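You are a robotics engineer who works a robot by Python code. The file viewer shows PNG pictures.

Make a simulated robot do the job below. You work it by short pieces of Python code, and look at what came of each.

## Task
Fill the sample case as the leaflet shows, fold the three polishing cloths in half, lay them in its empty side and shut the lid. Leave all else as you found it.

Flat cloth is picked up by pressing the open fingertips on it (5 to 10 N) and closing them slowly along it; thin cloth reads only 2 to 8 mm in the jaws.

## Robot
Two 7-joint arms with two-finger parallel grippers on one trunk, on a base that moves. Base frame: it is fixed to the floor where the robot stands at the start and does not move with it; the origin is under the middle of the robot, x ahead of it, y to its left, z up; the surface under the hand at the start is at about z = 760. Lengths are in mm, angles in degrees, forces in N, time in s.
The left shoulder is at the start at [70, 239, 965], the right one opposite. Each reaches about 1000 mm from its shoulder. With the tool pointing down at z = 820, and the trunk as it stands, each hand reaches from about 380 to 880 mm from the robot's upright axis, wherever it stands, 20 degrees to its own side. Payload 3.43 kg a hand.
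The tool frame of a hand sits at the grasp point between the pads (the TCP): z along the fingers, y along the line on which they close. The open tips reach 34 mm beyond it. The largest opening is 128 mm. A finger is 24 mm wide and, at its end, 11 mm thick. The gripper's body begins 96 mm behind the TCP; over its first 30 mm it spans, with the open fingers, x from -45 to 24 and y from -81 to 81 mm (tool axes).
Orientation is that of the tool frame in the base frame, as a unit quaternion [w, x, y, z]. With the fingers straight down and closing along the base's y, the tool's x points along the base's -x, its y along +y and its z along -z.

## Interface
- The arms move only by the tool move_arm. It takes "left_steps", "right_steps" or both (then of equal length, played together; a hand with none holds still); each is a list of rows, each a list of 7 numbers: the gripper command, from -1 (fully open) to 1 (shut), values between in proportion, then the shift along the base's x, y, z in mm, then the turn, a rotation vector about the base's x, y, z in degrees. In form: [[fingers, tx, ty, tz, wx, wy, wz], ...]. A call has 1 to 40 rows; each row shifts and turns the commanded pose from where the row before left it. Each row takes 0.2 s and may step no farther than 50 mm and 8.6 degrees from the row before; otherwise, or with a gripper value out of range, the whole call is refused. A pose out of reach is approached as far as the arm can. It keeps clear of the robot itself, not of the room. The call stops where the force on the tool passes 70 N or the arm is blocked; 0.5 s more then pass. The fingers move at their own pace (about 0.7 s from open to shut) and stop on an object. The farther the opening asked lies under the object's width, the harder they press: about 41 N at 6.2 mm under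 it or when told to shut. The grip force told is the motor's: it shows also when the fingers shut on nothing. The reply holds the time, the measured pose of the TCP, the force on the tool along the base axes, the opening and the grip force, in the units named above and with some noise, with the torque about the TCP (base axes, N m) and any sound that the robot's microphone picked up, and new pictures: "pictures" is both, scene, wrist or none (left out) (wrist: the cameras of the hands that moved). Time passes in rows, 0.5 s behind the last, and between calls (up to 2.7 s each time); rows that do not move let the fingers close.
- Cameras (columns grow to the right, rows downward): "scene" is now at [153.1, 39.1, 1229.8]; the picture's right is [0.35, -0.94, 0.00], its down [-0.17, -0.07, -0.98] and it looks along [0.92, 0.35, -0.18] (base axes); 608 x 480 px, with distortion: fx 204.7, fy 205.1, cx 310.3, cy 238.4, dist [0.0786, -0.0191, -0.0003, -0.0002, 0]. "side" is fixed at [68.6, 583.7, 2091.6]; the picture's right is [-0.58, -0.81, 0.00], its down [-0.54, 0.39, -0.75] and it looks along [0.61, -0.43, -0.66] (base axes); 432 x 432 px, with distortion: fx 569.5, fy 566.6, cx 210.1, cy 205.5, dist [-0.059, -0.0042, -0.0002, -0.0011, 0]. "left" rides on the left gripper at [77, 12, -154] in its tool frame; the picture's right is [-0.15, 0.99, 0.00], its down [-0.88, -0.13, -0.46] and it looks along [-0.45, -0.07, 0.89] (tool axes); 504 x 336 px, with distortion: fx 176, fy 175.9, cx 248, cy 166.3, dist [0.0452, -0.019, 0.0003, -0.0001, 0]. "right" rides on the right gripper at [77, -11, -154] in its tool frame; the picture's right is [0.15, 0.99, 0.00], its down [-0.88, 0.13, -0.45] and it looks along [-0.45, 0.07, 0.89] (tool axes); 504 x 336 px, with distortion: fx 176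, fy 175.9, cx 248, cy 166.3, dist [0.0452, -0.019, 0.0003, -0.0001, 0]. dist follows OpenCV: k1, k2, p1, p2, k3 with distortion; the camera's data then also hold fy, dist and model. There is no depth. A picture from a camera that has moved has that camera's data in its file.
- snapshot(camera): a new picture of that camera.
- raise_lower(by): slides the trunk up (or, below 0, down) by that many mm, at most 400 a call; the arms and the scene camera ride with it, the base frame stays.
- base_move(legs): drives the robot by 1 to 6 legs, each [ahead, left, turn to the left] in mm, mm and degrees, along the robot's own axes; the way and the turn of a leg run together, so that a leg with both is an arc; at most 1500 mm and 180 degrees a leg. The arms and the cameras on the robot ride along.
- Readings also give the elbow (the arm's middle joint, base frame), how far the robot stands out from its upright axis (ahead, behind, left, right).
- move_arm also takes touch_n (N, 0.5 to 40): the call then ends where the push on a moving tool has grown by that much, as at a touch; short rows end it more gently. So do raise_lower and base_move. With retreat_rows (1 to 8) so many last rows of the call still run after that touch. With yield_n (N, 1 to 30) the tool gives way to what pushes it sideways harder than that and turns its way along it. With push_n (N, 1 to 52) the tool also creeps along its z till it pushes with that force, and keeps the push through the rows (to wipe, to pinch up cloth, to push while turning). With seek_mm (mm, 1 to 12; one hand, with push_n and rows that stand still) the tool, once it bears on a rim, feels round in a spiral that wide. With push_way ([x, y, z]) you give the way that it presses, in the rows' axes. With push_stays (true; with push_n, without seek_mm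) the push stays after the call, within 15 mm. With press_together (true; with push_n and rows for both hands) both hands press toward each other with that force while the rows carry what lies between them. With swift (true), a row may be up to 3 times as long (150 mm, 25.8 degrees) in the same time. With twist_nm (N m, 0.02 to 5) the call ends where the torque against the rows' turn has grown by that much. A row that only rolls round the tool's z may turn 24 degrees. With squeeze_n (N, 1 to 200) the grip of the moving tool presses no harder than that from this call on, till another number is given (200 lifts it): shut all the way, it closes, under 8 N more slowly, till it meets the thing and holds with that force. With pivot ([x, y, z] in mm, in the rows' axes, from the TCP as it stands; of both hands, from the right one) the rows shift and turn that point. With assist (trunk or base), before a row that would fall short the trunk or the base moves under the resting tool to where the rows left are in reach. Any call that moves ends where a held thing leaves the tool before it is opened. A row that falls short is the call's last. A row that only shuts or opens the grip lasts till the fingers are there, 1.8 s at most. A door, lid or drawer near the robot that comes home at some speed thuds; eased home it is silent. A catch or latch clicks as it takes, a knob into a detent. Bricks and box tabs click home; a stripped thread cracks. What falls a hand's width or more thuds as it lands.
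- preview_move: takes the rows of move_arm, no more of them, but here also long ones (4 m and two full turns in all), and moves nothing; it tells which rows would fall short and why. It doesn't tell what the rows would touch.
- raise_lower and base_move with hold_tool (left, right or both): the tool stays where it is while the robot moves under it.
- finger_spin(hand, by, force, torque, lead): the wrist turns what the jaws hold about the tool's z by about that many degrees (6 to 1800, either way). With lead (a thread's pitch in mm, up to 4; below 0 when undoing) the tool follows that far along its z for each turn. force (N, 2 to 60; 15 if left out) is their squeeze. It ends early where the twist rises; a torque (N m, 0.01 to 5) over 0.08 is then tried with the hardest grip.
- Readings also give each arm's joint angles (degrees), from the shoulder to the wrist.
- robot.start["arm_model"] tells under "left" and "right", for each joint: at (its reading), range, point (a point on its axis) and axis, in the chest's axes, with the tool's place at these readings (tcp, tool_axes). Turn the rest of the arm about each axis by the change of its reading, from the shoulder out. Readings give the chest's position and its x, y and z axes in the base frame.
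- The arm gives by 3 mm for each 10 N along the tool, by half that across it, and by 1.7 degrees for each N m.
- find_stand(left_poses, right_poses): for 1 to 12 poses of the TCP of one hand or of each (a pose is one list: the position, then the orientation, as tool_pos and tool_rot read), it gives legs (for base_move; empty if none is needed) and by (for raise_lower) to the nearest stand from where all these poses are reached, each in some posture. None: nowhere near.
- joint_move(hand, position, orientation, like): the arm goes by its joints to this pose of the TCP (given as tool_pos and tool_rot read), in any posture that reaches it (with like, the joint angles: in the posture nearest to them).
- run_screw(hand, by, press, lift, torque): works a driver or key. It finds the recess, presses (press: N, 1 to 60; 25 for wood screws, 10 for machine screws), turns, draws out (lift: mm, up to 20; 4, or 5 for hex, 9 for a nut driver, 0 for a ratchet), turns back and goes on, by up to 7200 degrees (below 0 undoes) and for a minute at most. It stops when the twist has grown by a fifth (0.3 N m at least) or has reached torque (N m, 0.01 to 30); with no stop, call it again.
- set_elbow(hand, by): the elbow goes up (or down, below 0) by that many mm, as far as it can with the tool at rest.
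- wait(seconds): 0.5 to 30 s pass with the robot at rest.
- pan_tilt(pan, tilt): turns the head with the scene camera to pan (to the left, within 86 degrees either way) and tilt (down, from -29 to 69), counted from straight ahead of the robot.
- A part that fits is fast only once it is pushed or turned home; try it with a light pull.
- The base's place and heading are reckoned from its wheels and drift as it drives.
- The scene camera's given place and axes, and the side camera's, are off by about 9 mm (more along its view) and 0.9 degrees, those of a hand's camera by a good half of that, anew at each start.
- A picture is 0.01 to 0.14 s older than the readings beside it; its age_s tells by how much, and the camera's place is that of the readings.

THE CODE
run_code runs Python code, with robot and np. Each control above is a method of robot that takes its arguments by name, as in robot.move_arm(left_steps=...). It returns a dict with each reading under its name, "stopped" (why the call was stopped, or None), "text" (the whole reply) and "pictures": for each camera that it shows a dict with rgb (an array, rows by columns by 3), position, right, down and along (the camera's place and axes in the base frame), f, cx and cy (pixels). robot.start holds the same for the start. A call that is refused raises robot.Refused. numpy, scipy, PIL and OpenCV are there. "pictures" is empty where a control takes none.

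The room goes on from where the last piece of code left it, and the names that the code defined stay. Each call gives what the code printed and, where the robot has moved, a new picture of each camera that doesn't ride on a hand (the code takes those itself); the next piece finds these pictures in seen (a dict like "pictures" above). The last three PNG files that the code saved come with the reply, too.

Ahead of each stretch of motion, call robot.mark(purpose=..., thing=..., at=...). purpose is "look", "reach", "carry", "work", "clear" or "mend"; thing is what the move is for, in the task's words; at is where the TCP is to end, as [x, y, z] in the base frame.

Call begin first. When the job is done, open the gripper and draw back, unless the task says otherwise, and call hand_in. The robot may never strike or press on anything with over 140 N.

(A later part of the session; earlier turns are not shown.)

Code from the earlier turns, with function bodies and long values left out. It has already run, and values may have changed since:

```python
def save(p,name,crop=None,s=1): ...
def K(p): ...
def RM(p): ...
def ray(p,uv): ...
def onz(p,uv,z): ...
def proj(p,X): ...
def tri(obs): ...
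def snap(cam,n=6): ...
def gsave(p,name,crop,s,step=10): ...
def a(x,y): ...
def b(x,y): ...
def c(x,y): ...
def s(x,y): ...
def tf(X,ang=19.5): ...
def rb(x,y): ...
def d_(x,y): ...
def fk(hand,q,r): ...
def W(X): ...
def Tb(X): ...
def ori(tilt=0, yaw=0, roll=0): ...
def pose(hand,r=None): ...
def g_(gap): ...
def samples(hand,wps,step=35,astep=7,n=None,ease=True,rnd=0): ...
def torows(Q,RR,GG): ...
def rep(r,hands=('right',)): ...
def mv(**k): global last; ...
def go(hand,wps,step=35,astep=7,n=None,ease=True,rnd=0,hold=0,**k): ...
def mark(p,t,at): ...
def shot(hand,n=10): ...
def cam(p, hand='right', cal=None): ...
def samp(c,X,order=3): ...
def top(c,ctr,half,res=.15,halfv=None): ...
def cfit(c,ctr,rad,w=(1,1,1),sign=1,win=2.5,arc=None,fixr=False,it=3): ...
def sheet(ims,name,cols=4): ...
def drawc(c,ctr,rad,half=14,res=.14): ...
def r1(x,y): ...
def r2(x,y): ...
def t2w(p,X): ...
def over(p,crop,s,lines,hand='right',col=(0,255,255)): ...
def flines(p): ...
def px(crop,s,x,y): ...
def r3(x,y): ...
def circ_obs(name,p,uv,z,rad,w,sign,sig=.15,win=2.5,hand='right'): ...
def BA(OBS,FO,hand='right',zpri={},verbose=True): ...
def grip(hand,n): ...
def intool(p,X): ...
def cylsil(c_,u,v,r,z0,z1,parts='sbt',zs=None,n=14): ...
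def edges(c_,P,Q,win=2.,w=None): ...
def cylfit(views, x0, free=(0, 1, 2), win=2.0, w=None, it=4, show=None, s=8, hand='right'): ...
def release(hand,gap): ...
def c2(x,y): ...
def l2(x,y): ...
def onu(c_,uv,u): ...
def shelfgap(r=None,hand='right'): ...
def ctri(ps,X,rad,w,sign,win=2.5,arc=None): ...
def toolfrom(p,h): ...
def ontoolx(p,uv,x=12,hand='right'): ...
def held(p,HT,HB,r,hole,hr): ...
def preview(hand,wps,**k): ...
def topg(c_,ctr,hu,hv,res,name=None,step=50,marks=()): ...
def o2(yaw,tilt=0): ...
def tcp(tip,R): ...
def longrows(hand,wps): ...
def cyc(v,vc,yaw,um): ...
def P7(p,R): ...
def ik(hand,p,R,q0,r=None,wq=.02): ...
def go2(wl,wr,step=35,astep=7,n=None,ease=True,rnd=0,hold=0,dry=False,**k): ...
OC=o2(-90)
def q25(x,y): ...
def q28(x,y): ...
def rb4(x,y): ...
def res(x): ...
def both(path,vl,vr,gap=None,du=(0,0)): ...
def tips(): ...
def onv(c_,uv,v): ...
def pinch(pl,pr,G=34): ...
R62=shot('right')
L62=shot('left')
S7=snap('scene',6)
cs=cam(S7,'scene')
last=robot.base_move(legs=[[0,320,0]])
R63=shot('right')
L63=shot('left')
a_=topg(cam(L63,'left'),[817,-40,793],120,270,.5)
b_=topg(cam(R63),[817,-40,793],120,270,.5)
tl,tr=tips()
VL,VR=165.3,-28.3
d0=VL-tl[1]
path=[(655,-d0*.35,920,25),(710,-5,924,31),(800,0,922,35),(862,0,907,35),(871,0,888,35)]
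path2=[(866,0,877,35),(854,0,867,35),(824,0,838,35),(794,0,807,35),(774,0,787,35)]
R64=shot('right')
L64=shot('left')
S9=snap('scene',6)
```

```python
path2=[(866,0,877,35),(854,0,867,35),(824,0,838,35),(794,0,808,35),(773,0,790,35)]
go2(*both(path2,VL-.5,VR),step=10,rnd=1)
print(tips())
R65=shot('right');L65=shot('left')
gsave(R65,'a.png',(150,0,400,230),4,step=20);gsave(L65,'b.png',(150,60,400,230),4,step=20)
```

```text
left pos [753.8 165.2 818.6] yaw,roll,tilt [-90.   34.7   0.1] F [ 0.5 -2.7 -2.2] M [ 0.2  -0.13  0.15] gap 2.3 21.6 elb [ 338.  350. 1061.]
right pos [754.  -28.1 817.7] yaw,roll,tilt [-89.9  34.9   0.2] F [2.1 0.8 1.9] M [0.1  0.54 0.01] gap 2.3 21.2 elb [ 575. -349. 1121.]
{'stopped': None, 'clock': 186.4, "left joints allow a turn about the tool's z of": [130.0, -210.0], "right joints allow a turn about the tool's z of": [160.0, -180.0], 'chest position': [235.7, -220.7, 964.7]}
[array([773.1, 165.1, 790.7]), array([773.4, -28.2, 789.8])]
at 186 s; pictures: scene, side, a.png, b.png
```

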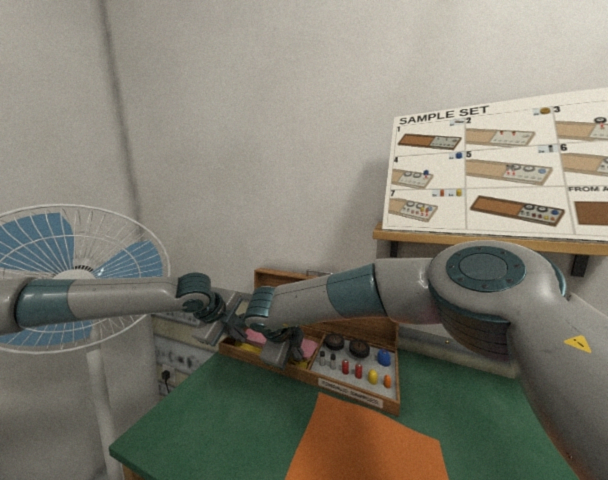

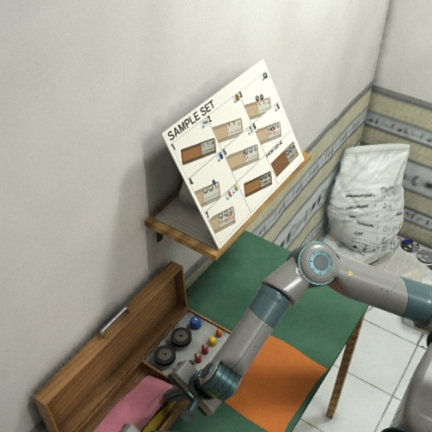

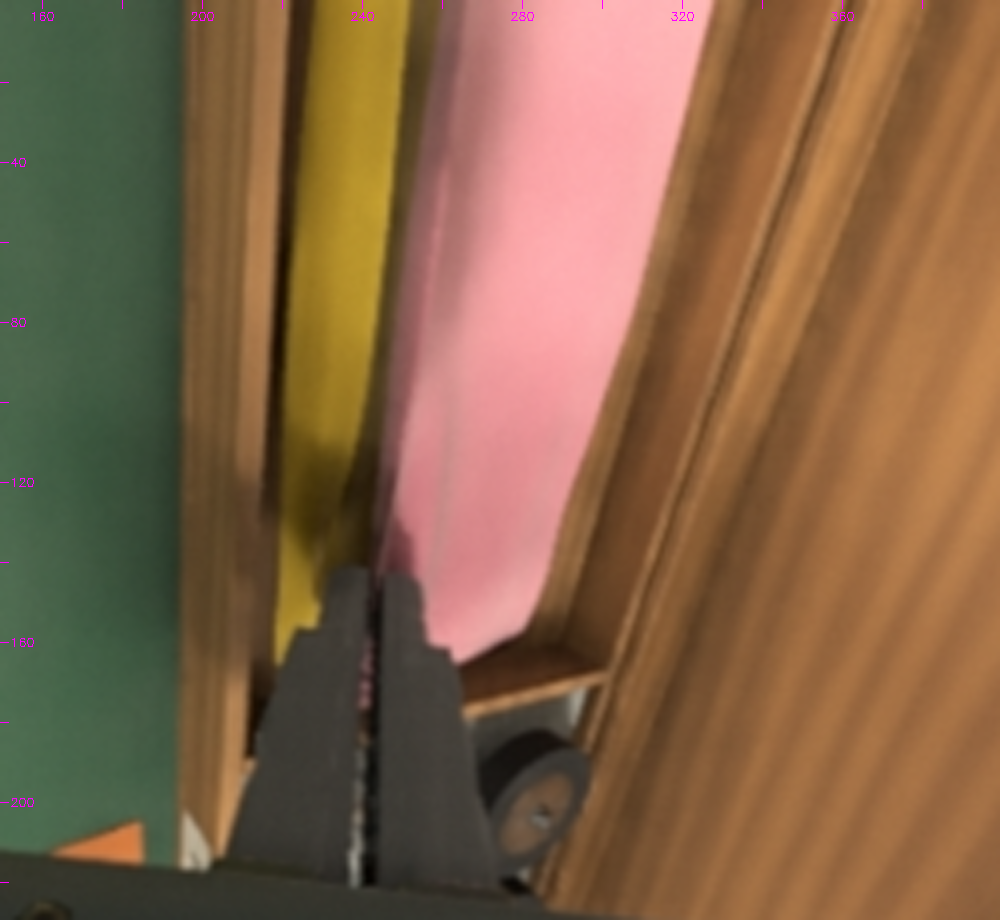

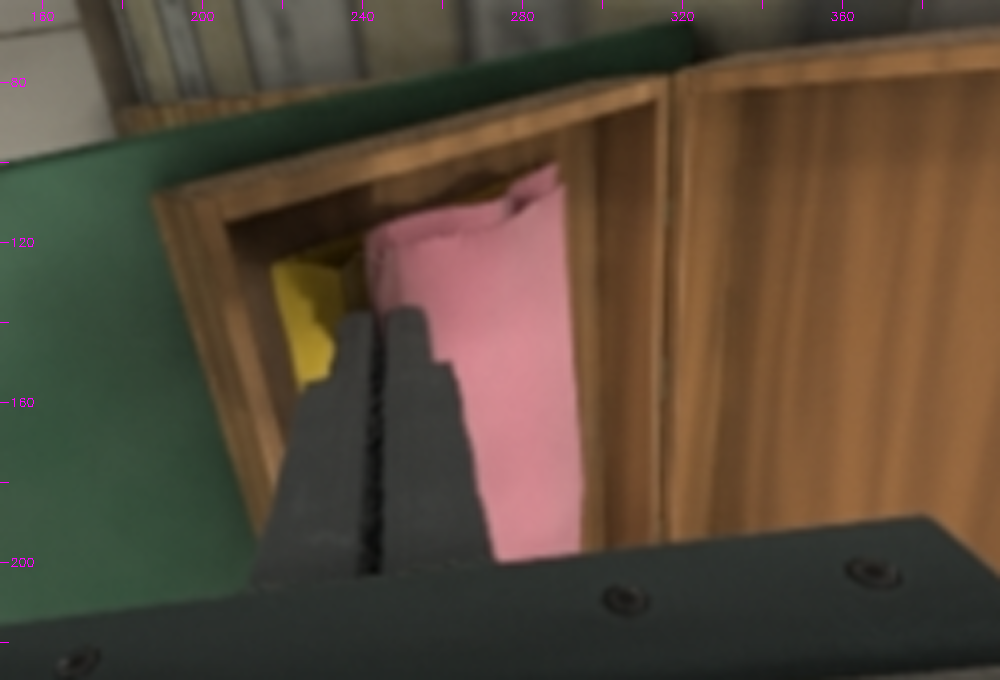

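```python
mark('clear','pink polishing cloth',tcp([730,VR,860],o2(-90,25)))
mv(left_steps=[[g_(16),0,0,0,0,0,0]],right_steps=[[g_(16),0,0,0,0,0,0]])
mark('reach','orange polishing cloth',[605,-329.5,795])
wl,wr=both([(758,0,812,35,16),(725,-10,862,25,26),(650,-220,860,8,34)],VL,VR)
wl.append(([608,-136,835],OC,34));wr.append(([605,-329.5,835],OC,34))
go2(wl,wr,step=30,rnd=1,dry=True)
go2([([608,-136,795],OC,34)],[([605,-329.5,795],OC,34)],step=40,dry=True)
```

```text
left pos [753.7 165.6 817.9] yaw,roll,tilt [-89.9  34.5   0.1] F [ 1.3 -2.1 -1.8] M [ 0.31 -0.    0.23] gap 16.4 0.0 elb [ 338.  350. 1061.]
right pos [753.5 -28.5 817.9] yaw,roll,tilt [-89.8  34.8   0.3] F [ 1.9 -0.8  1.5] M [0.13 0.43 0.04] gap 16.4 0.1 elb [ 575. -349. 1122.]
{'stopped': None, 'clock': 187.2, "left joints allow a turn about the tool's z of": [130.0, -210.0], "right joints allow a turn about the tool's z of": [160.0, -180.0], 'chest position': [235.8, -220.7, 964.7]}
16 every row is in reach
11 every row is in reach
at 187 s; pictures: scene, side
```

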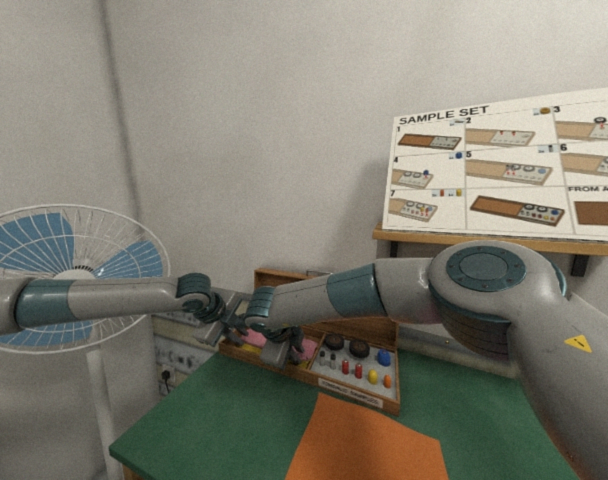

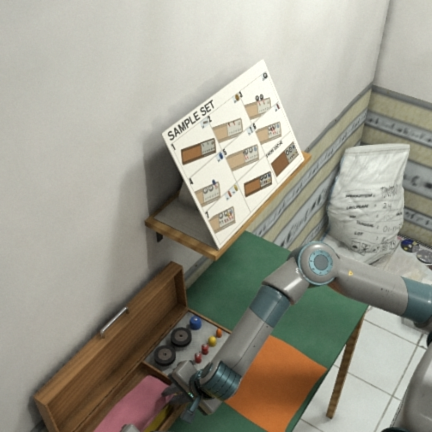

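```python
go2(wl,wr,step=30,rnd=1)
R66=shot('right');L66=shot('left');D3=snap('side',8)
a_=topg(cam(L66,'left'),[610,-233,761.5],140,160,.5);b_=topg(cam(R66),[610,-233,761.5],140,160,.5);sheet([a_,b_],'a.png')
gsave(D3,'c.png',(70,320,240,432),6,step=20)
```

```text
left pos [ 606.9 -136.3  835.4] yaw,roll,tilt [-89.8   0.6  -0.1] F [ 0.4  0.4 -0.1] M [-0.07  0.07  0.01] gap 34.8 0.1 elb [ 507.  164. 1194.]
right pos [ 604.2 -329.5  835.1] yaw,roll,tilt [-89.8   0.4   0.1] F [ 0.9 -0.2  0.4] M [0.03 0.18 0.01] gap 32.5 0.0 elb [ 589. -662. 1135.]
{'stopped': None, 'clock': 190.9, "left joints allow a turn about the tool's z of": [160.0, -180.0], "right joints allow a turn about the tool's z of": [210.0, -180.0], 'chest position': [236.8, -222.9, 964.7]}
at 191 s; pictures: scene, side, a.png, c.png
```

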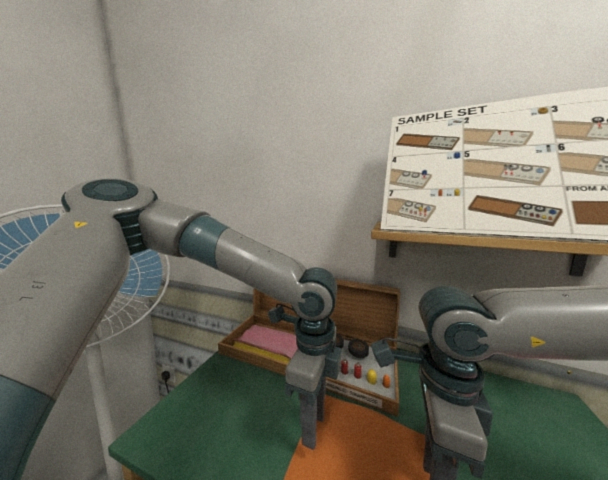

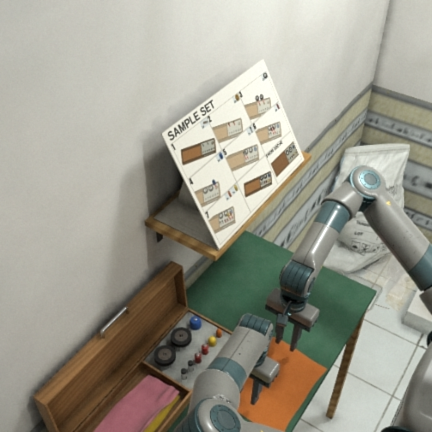

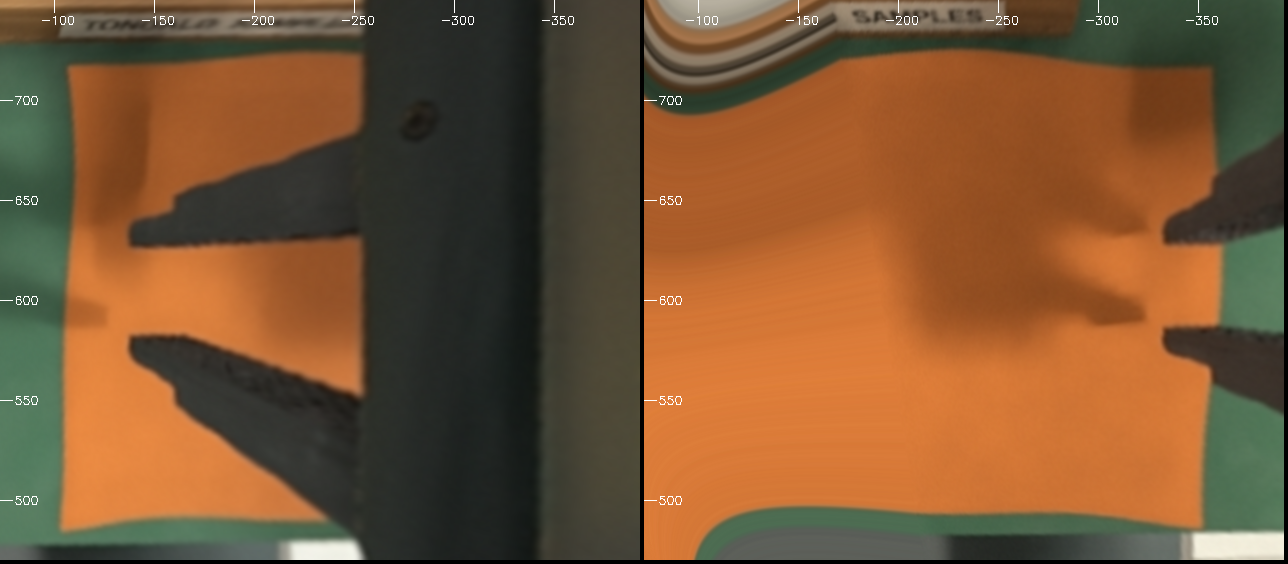

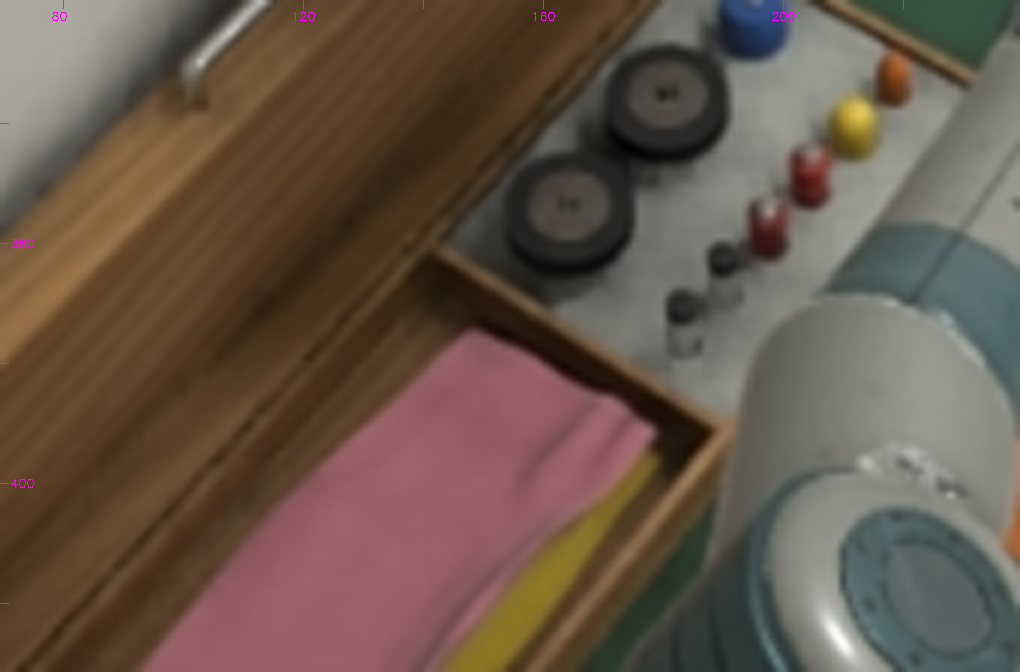

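```python
mark('work','orange polishing cloth',[602.7,-329.5,795])
pinch([605,-136],[602.7,-329.5])
R67=shot('right');L67=shot('left')
gsave(R67,'a.png',(100,0,420,230),3,step=20);gsave(L67,'b.png',(100,40,420,230),3,step=20)
```

```text
left pos [ 605.6 -136.3  798. ] yaw,roll,tilt [-90.3  -0.    0.2] F [ 0.1 -0.1 -0.2] M [-0.    0.02  0.01] gap 34.8 0.0 elb [ 525.  165. 1169.]
right pos [ 603.5 -330.1  797.8] yaw,roll,tilt [-90.4  -0.4  -0.1] F [0.6 0.2 0. ] M [-0.05  0.11  0.01] gap 32.5 0.1 elb [ 599. -661. 1112.]
{'stopped': None, 'clock': 192.3, "left joints allow a turn about the tool's z of": [160.0, -180.0], "right joints allow a turn about the tool's z of": [200.0, -180.0], 'chest position': [237.0, -222.8, 965.1]}
left pos [ 605.7 -136.5  795.8] yaw,roll,tilt [-90.3  -0.2  -0. ] F [0.7 0.2 0.6] M [-0.03  0.09  0.  ] gap 25.2 0.2 elb [ 526.  164. 1169.]
right pos [ 603.6 -330.1  795.2] yaw,roll,tilt [-90.4  -0.1  -0.2] F [ 0.6 -0.3  1.3] M [0.08 0.11 0.01] gap 25.2 0.5 elb [ 599. -661. 1110.]
{'stopped': 'stopped in row 5 (right hand): the held thing left the tool; the commanded pose is now the measured one', 'clock': 194.2, "left joints allow a turn about the tool's z of": [160.0, -180.0], "right joints allow a turn about the tool's z of": [200.0, -180.0], 'chest position': [236.9, -222.8, 964.8], 'stopped in row 5 (right hand)': 'the held thing left the tool; the commanded pose is now the measured one'}
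at 194 s; pictures: scene, side, a.png, b.png
```

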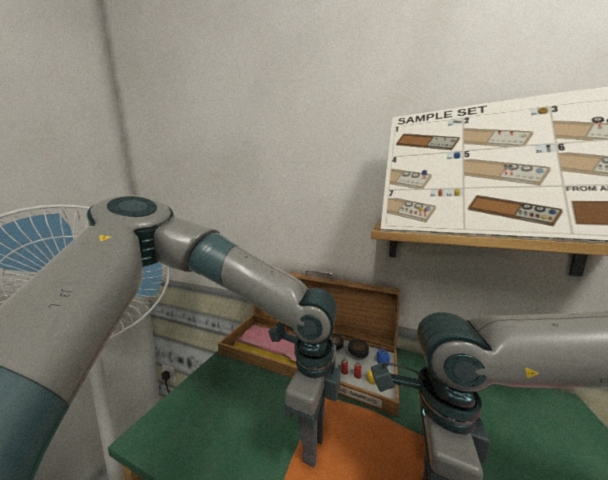

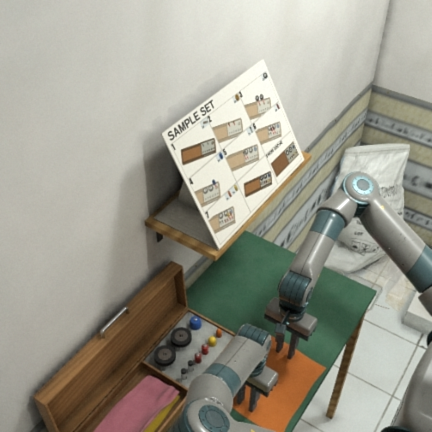

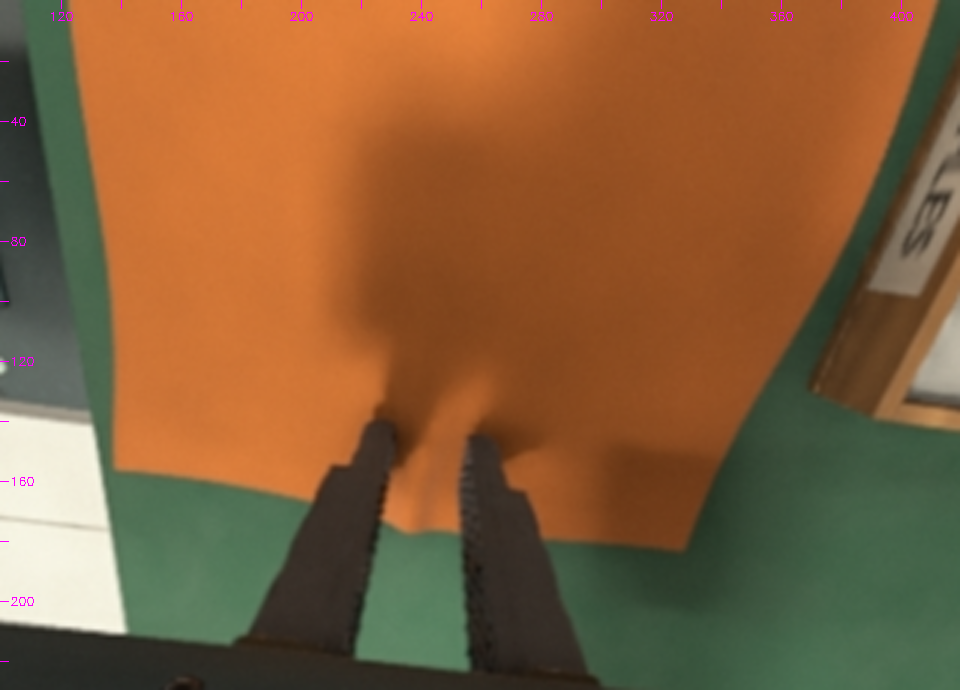

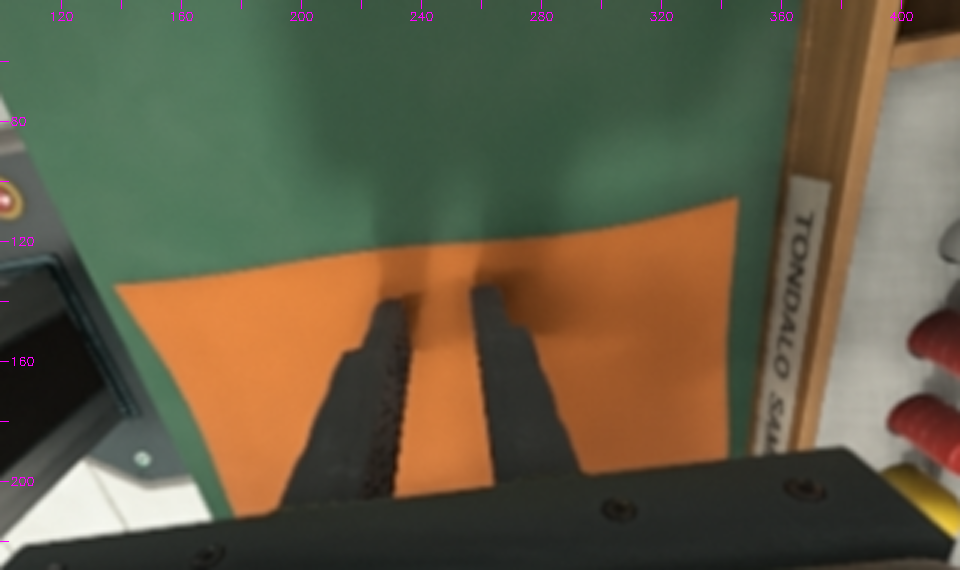

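```python
mark('mend','orange polishing cloth',[603.6,-330,795])
z6=[0,0,0,0,0,0]
mv(left_steps=[[g_(36)]+z6])
L_=[[g_(x)]+z6 for x in (36,36,36,36,27,19,11,0,0)];R_=[[g_(x)]+z6 for x in (25.5,25.5,25.5,25.5,25.5,19,11,0,0)]
mark('work','orange polishing cloth',[603.6,-330,795])
mv(left_steps=L_,right_steps=R_,push_n=7.5,squeeze_n=20)
R68=shot('right');L68=shot('left')
gsave(R68,'a.png',(100,0,420,230),3,step=20);gsave(L68,'b.png',(100,40,420,230),3,step=20)
```

```text
left pos [ 605.3 -136.6  795.7] yaw,roll,tilt [-90.3  -0.2  -0. ] F [-0.2  0.3  1.5] M [-0.03  0.04  0.  ] gap 36.4 0.1 elb [ 526.  164. 1169.]
{'stopped': None, 'clock': 194.7, "left joints allow a turn about the tool's z of": [160.0, -180.0], 'chest position': [236.7, -223.0, 965.1]}
left pos [ 605.6 -137.1  795.8] yaw,roll,tilt [-90.4  -0.1  -0.1] F [0.3 0.5 0.5] M [-0.11  0.03  0.01] gap 10.9 0.5 elb [ 526.  162. 1170.]
right pos [ 603.1 -330.1  795.2] yaw,roll,tilt [-90.4  -0.2  -0. ] F [0.6 0.1 1.4] M [0.05 0.12 0.01] gap 10.4 1.1 elb [ 599. -660. 1110.]
{'stopped': 'stopped in row 7 (right hand): the held thing left the tool; the commanded pose is now the measured one', 'clock': 197.6, "left joints allow a turn about the tool's z of": [160.0, -180.0], "right joints allow a turn about the tool's z of": [200.0, -180.0], 'chest position': [237.0, -222.9, 964.8], 'stopped in row 7 (right hand)': 'the held thing left the tool; the commanded pose is now the measured one'}
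at 198 s; pictures: scene, side, a.png, b.png
```

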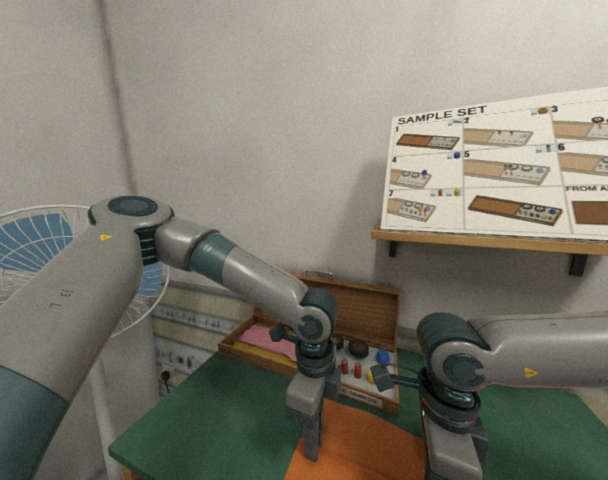

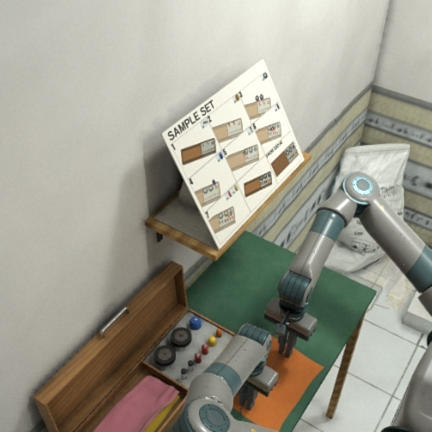

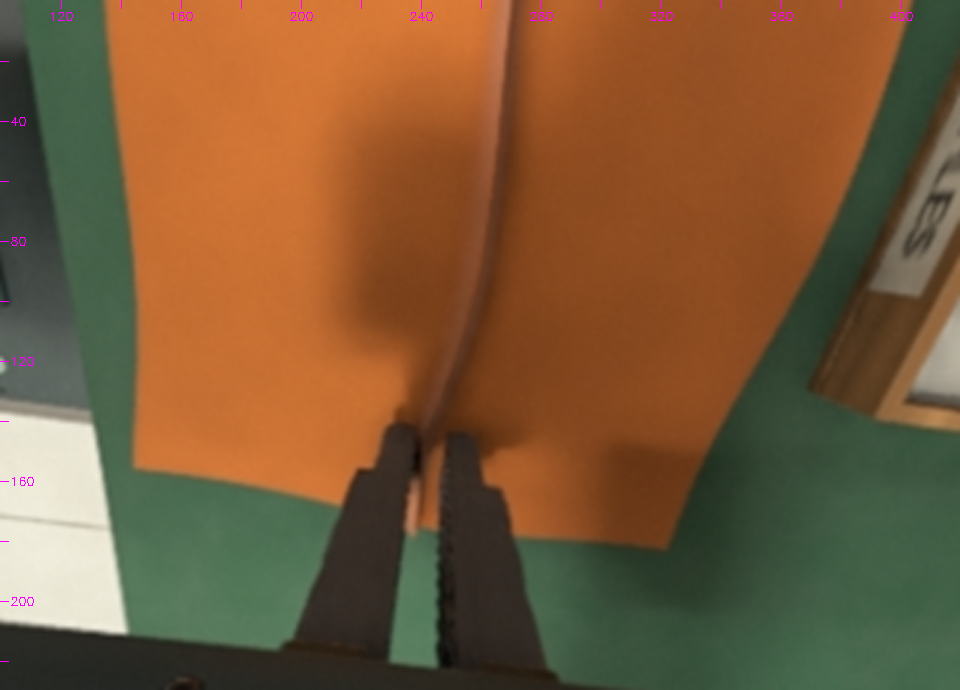

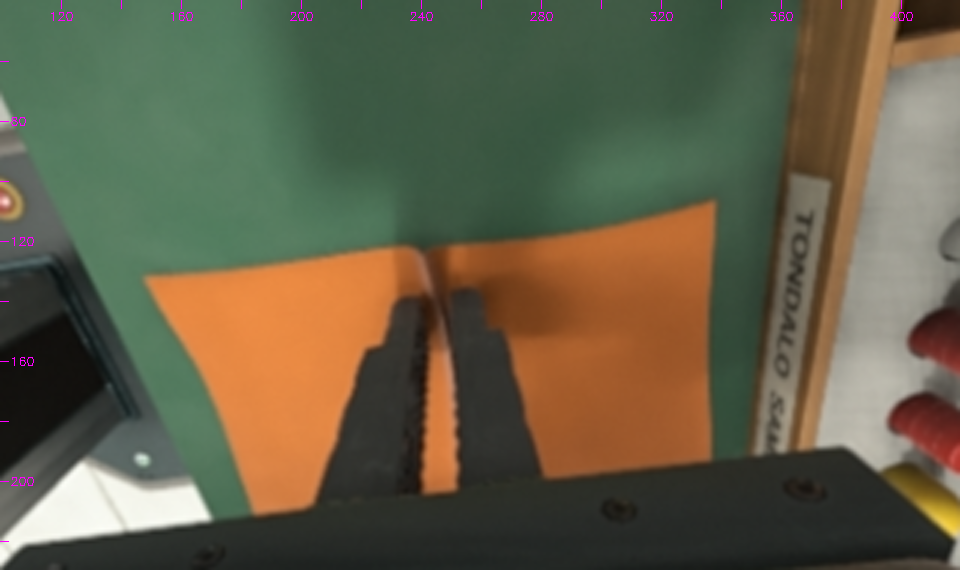

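```python
rows=[[g_(11)]+z6]*3+[[1]+z6]*2
mv(left_steps=rows,right_steps=rows,push_n=6,squeeze_n=20)
R69=shot('right');L69=shot('left')
gsave(R69,'a.png',(100,0,420,230),3,step=20);gsave(L69,'b.png',(100,40,420,230),3,step=20)
```

```text
left pos [ 605.2 -137.3  795.6] yaw,roll,tilt [-90.3   0.1  -0.2] F [0.6 1.1 4.2] M [-0.02  0.01  0.02] gap 2.1 22.6 elb [ 527.  161. 1170.]
right pos [ 602.7 -329.7  794.9] yaw,roll,tilt [-90.5  -0.2   0.1] F [-2.4 -1.   7.5] M [-0.09  0.11 -0.01] gap 2.3 20.6 elb [ 600. -658. 1110.]
{'stopped': None, 'clock': 199.4, "left joints allow a turn about the tool's z of": [160.0, -180.0], "right joints allow a turn about the tool's z of": [200.0, -180.0], 'chest position': [236.1, -223.2, 965.1]}
at 199 s; pictures: scene, side, a.png, b.png
```

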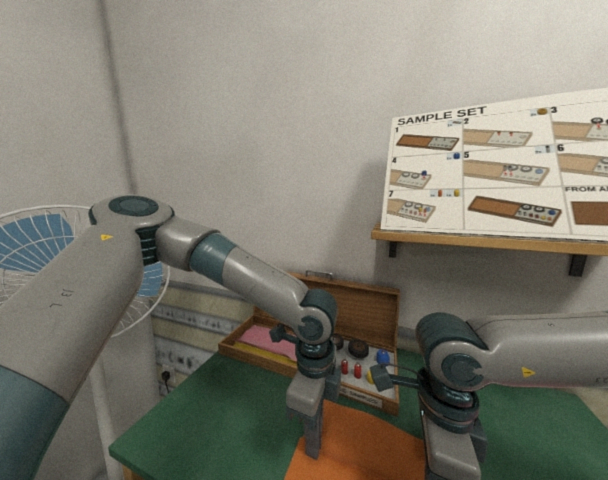

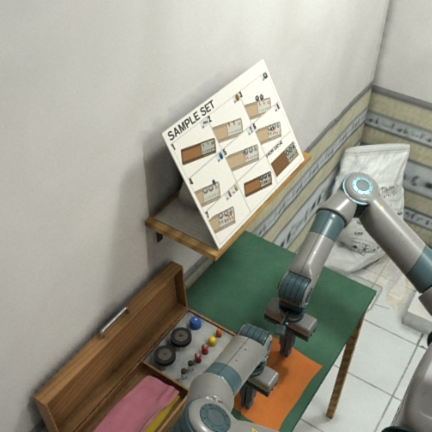

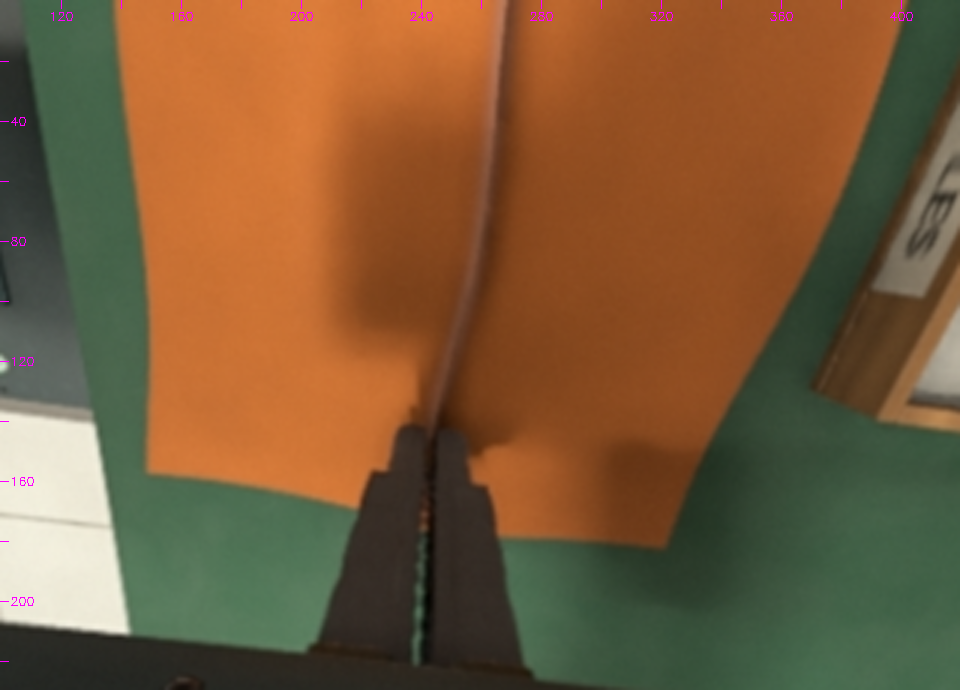

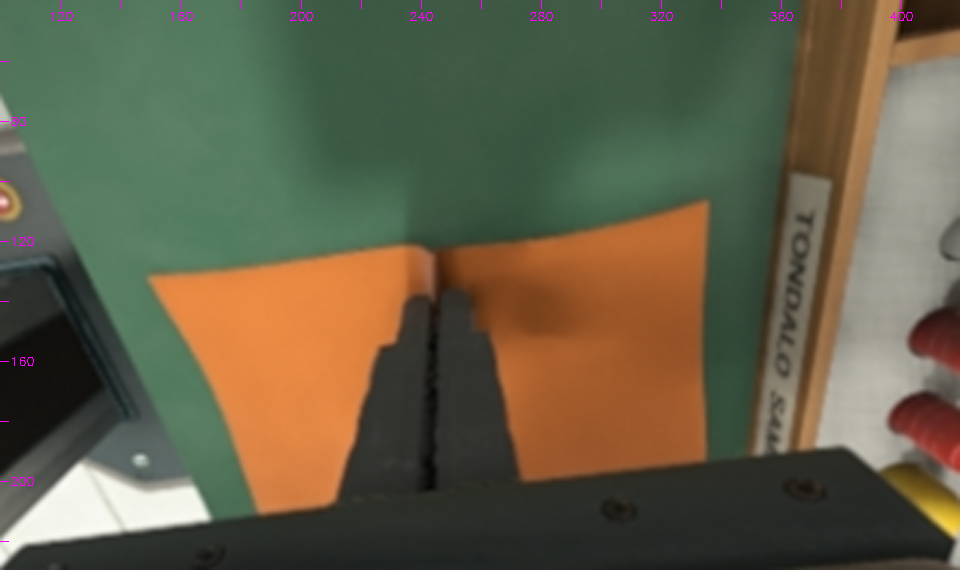

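```python
print(onz(cam(R69),[px((100,0),3,147,472),px((100,0),3,667,548)],761.5).round(1),onz(cam(L69,'left'),[px((100,40),3,149,276),px((100,40),3,709,201)],761.5).round(1))
mark('work','orange polishing cloth',tcp([660,-100,922],o2(-90,25)))
path=[(604,0,800,0),(604,3,862,4),(610,40,905,12),(660,230,924,25)]
go2(*both(path,-137.2,-329.8,du=(1.2,-1.2)),step=24,rnd=1)
R70=shot('right');L70=shot('left');S10=snap('scene',6)
gsave(R70,'a.png',(100,0,420,230),3,step=20);gsave(L70,'b.png',(100,40,420,230),3,step=20);gsave(S10,'c.png',(170,280,400,450),4.5,step=20)
```

```text
[[ 500.6 -351.9  761.5]
 [ 705.8 -356.3  761.5]] [[ 500.3 -102.9  761.5]
 [ 706.1 -107.4  761.5]]
left pos [647.5  93.6 951.5] yaw,roll,tilt [-90.3  25.   -0.2] F [-0.2 -1.  -2.8] M [ 0.09 -0.23  0.03] gap 2.1 22.0 elb [ 324.  339. 1109.]
right pos [645.7 -99.6 951.9] yaw,roll,tilt [-89.9  25.2  -0.2] F [ 1.4 -0.6  1. ] M [0.17 0.33 0.06] gap 2.3 20.9 elb [ 550. -438. 1219.]
{'stopped': None, 'clock': 203.3, "left joints allow a turn about the tool's z of": [130.0, -210.0], "right joints allow a turn about the tool's z of": [170.0, -180.0], 'chest position': [235.6, -221.2, 964.1]}
at 204 s; pictures: scene, side, a.png, b.png, c.png
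```

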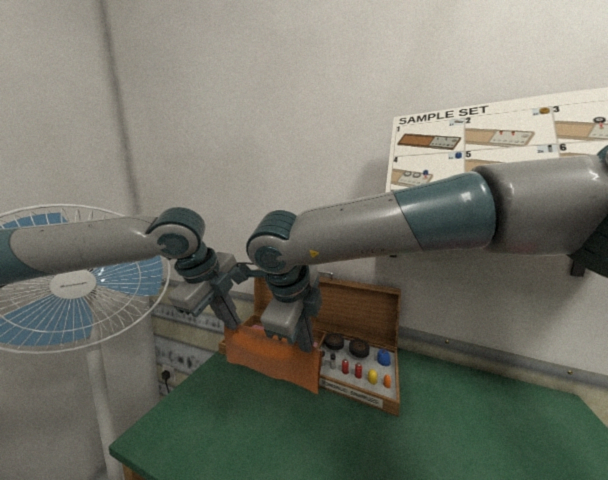

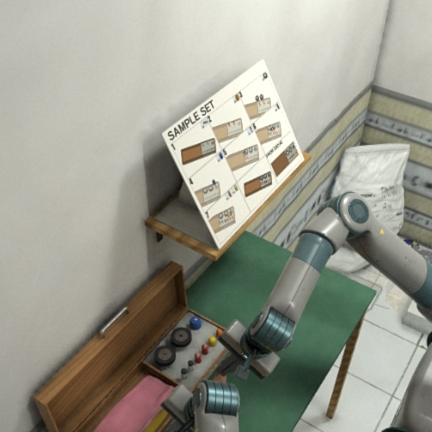

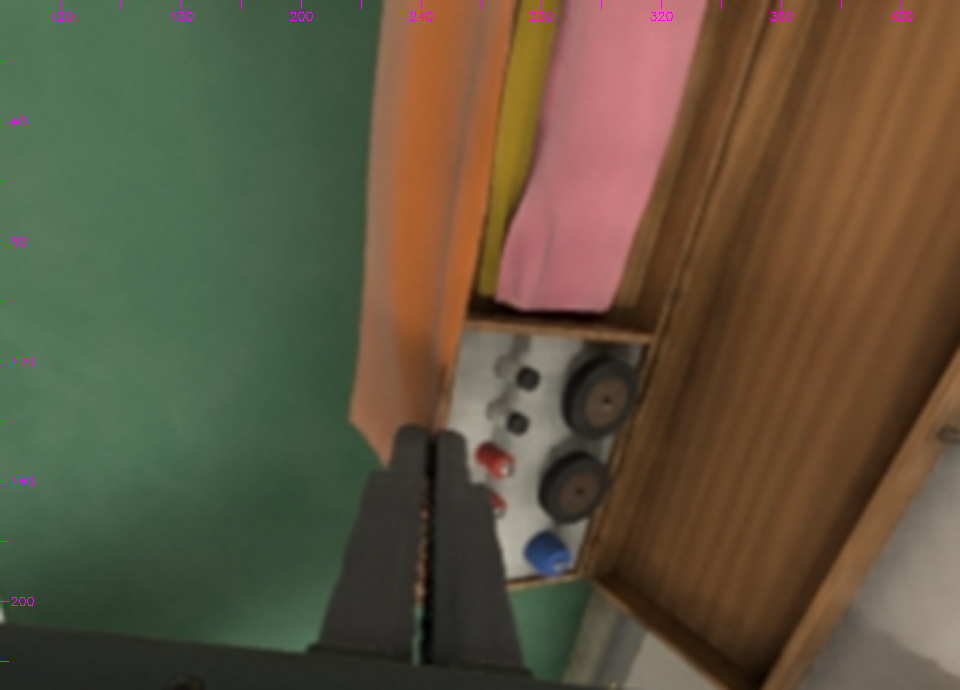

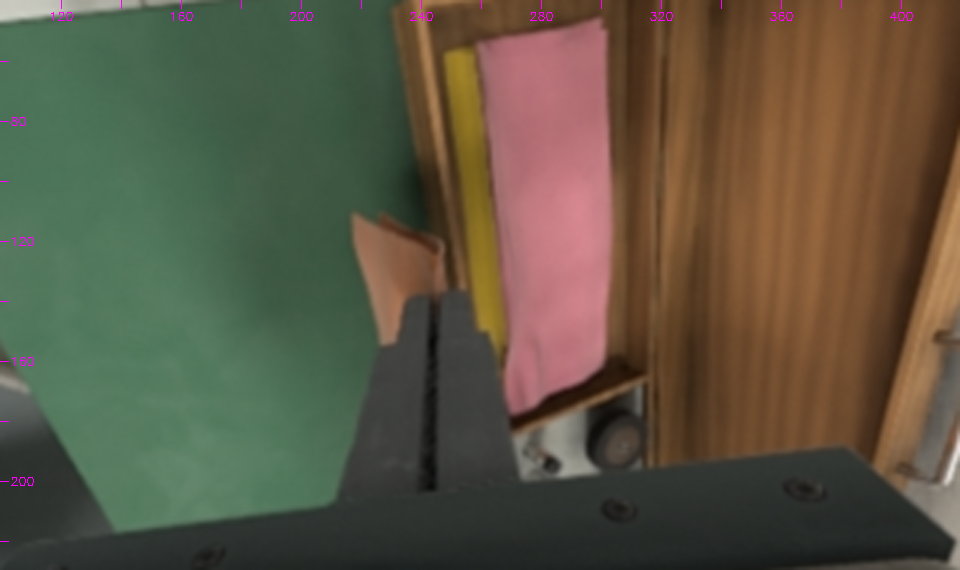

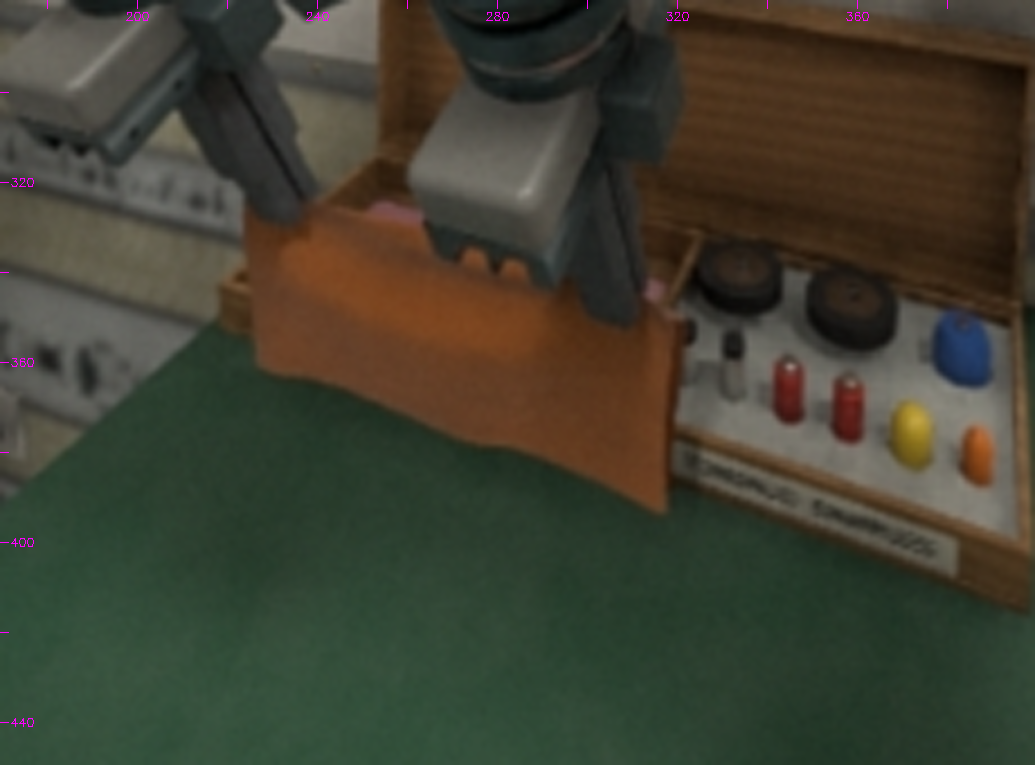

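```python
L70=shot('left',20);R70=shot('right',20)
a_=topg(cam(L70,'left'),[817,70,774],95,155,.45);b_=topg(cam(R70),[817,70,774],95,155,.45);sheet([a_,b_],'a.png')
gsave(L70,'b.png',(235,35,325,190),6,step=10)
D4=snap('side',20);gsave(D4,'c.png',(85,365,185,432),11,step=10)
cs=cam(S10,'scene');print(tips())
print('near left',tri([(cs,px((170,280),4.5,257,367)),(cam(L70,'left'),px((100,40),3,353,212))]))
print('near right',tri([(cs,px((170,280),4.5,667,515)),(cam(R70),px((100,0),3,349,420))]))
```

```text
[array([661.8,  93.7, 920.7]), array([660.2, -99.4, 921.1])]
near left (array([665.3, 124.2, 812.7]), [[-0.3, 0.3], [0.5, 0.2]])
near right (array([ 664.1, -124.8,  815. ]), [[-0.0, 0.0], [0.0, 0.0]])
at 204 s; pictures: a.png, b.png, c.png
```

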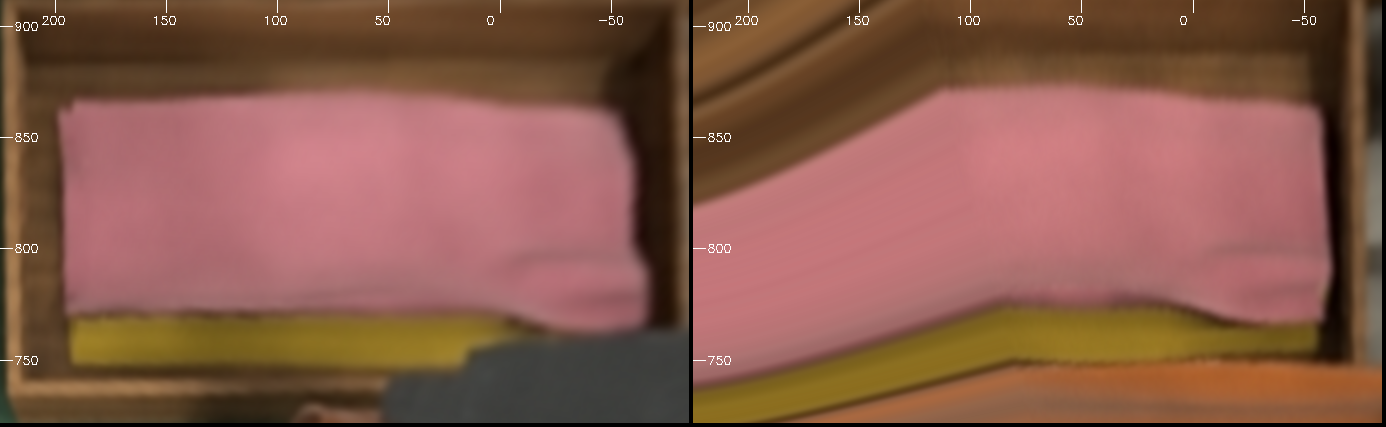

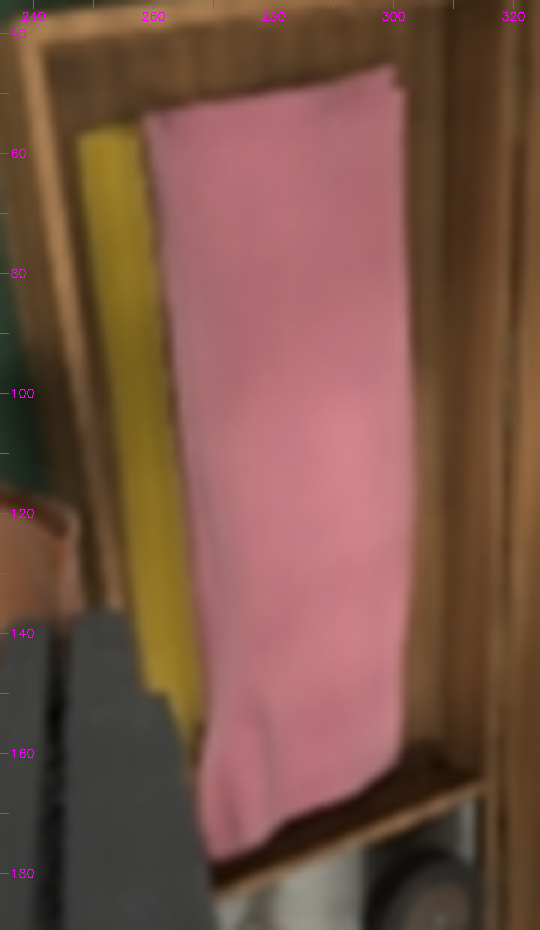

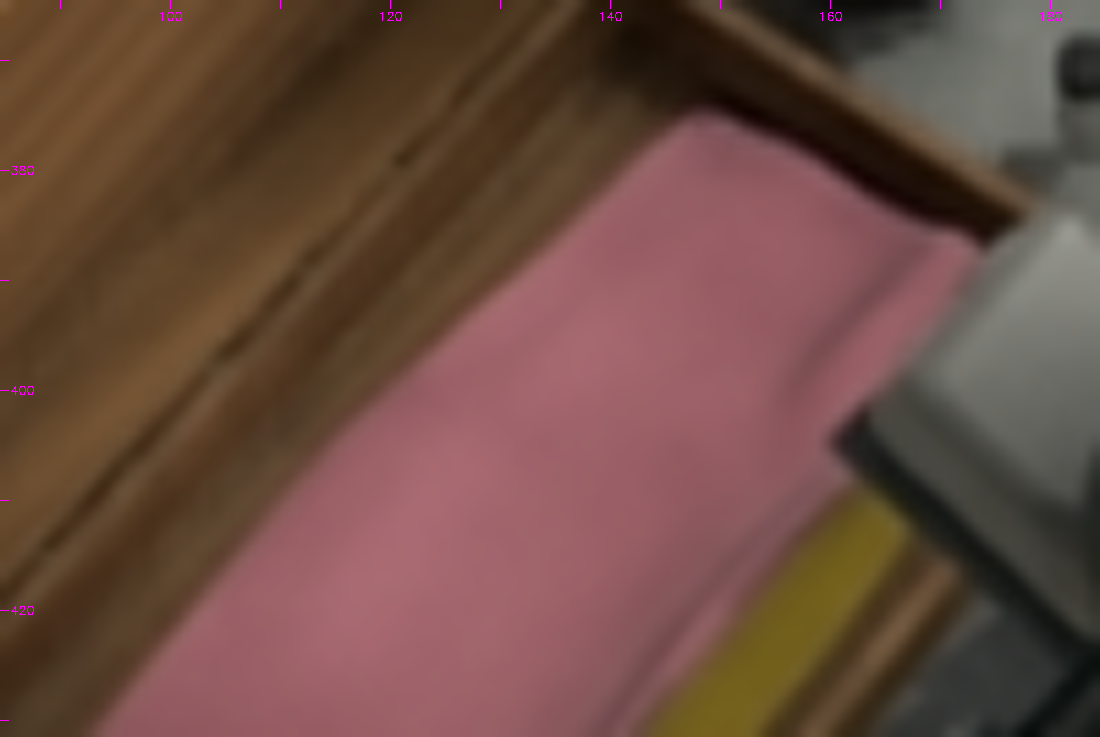

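```python
VL,VR=164.8,-28.3
mark('carry','orange polishing cloth',tcp([768,VR,795],o2(-90,35)))
path=[(712,-8,927,31),(800,0,926,35),(862,0,912,35),(872,0,895,35)]
go2(*both(path,VL,VR),step=26,rnd=1)
print(tips(),shelfgap())
R71=shot('right',20);L71=shot('left',20);S11=snap('scene',20)
gsave(R71,'a.png',(90,0,270,180),5.5,step=20);gsave(L71,'b.png',(100,95,270,220),7,step=20);gsave(S11,'c.png',(210,300,340,385),9,step=20)
```

```text
left pos [852.1 165.1 923.3] yaw,roll,tilt [-90.   34.8   0.2] F [ 0.1 -2.5 -2.6] M [ 0.24 -0.24  0.21] gap 2.1 22.1 elb [ 408.  306. 1107.]
right pos [852.  -28.1 922.9] yaw,roll,tilt [-89.9  35.2   0.4] F [ 1.2 -1.3  1.7] M [0.3  0.38 0.15] gap 2.3 20.7 elb [ 570. -338. 1118.]
{'stopped': None, 'clock': 206.8, "left joints allow a turn about the tool's z of": [110.0, -220.0], "right joints allow a turn about the tool's z of": [190.0, -150.0], 'chest position': [236.2, -220.6, 964.9]}
[array([871.5, 165. , 895.4]), array([871.6, -28.3, 895.1])] 65
at 208 s; pictures: scene, side, a.png, b.png, c.png
```

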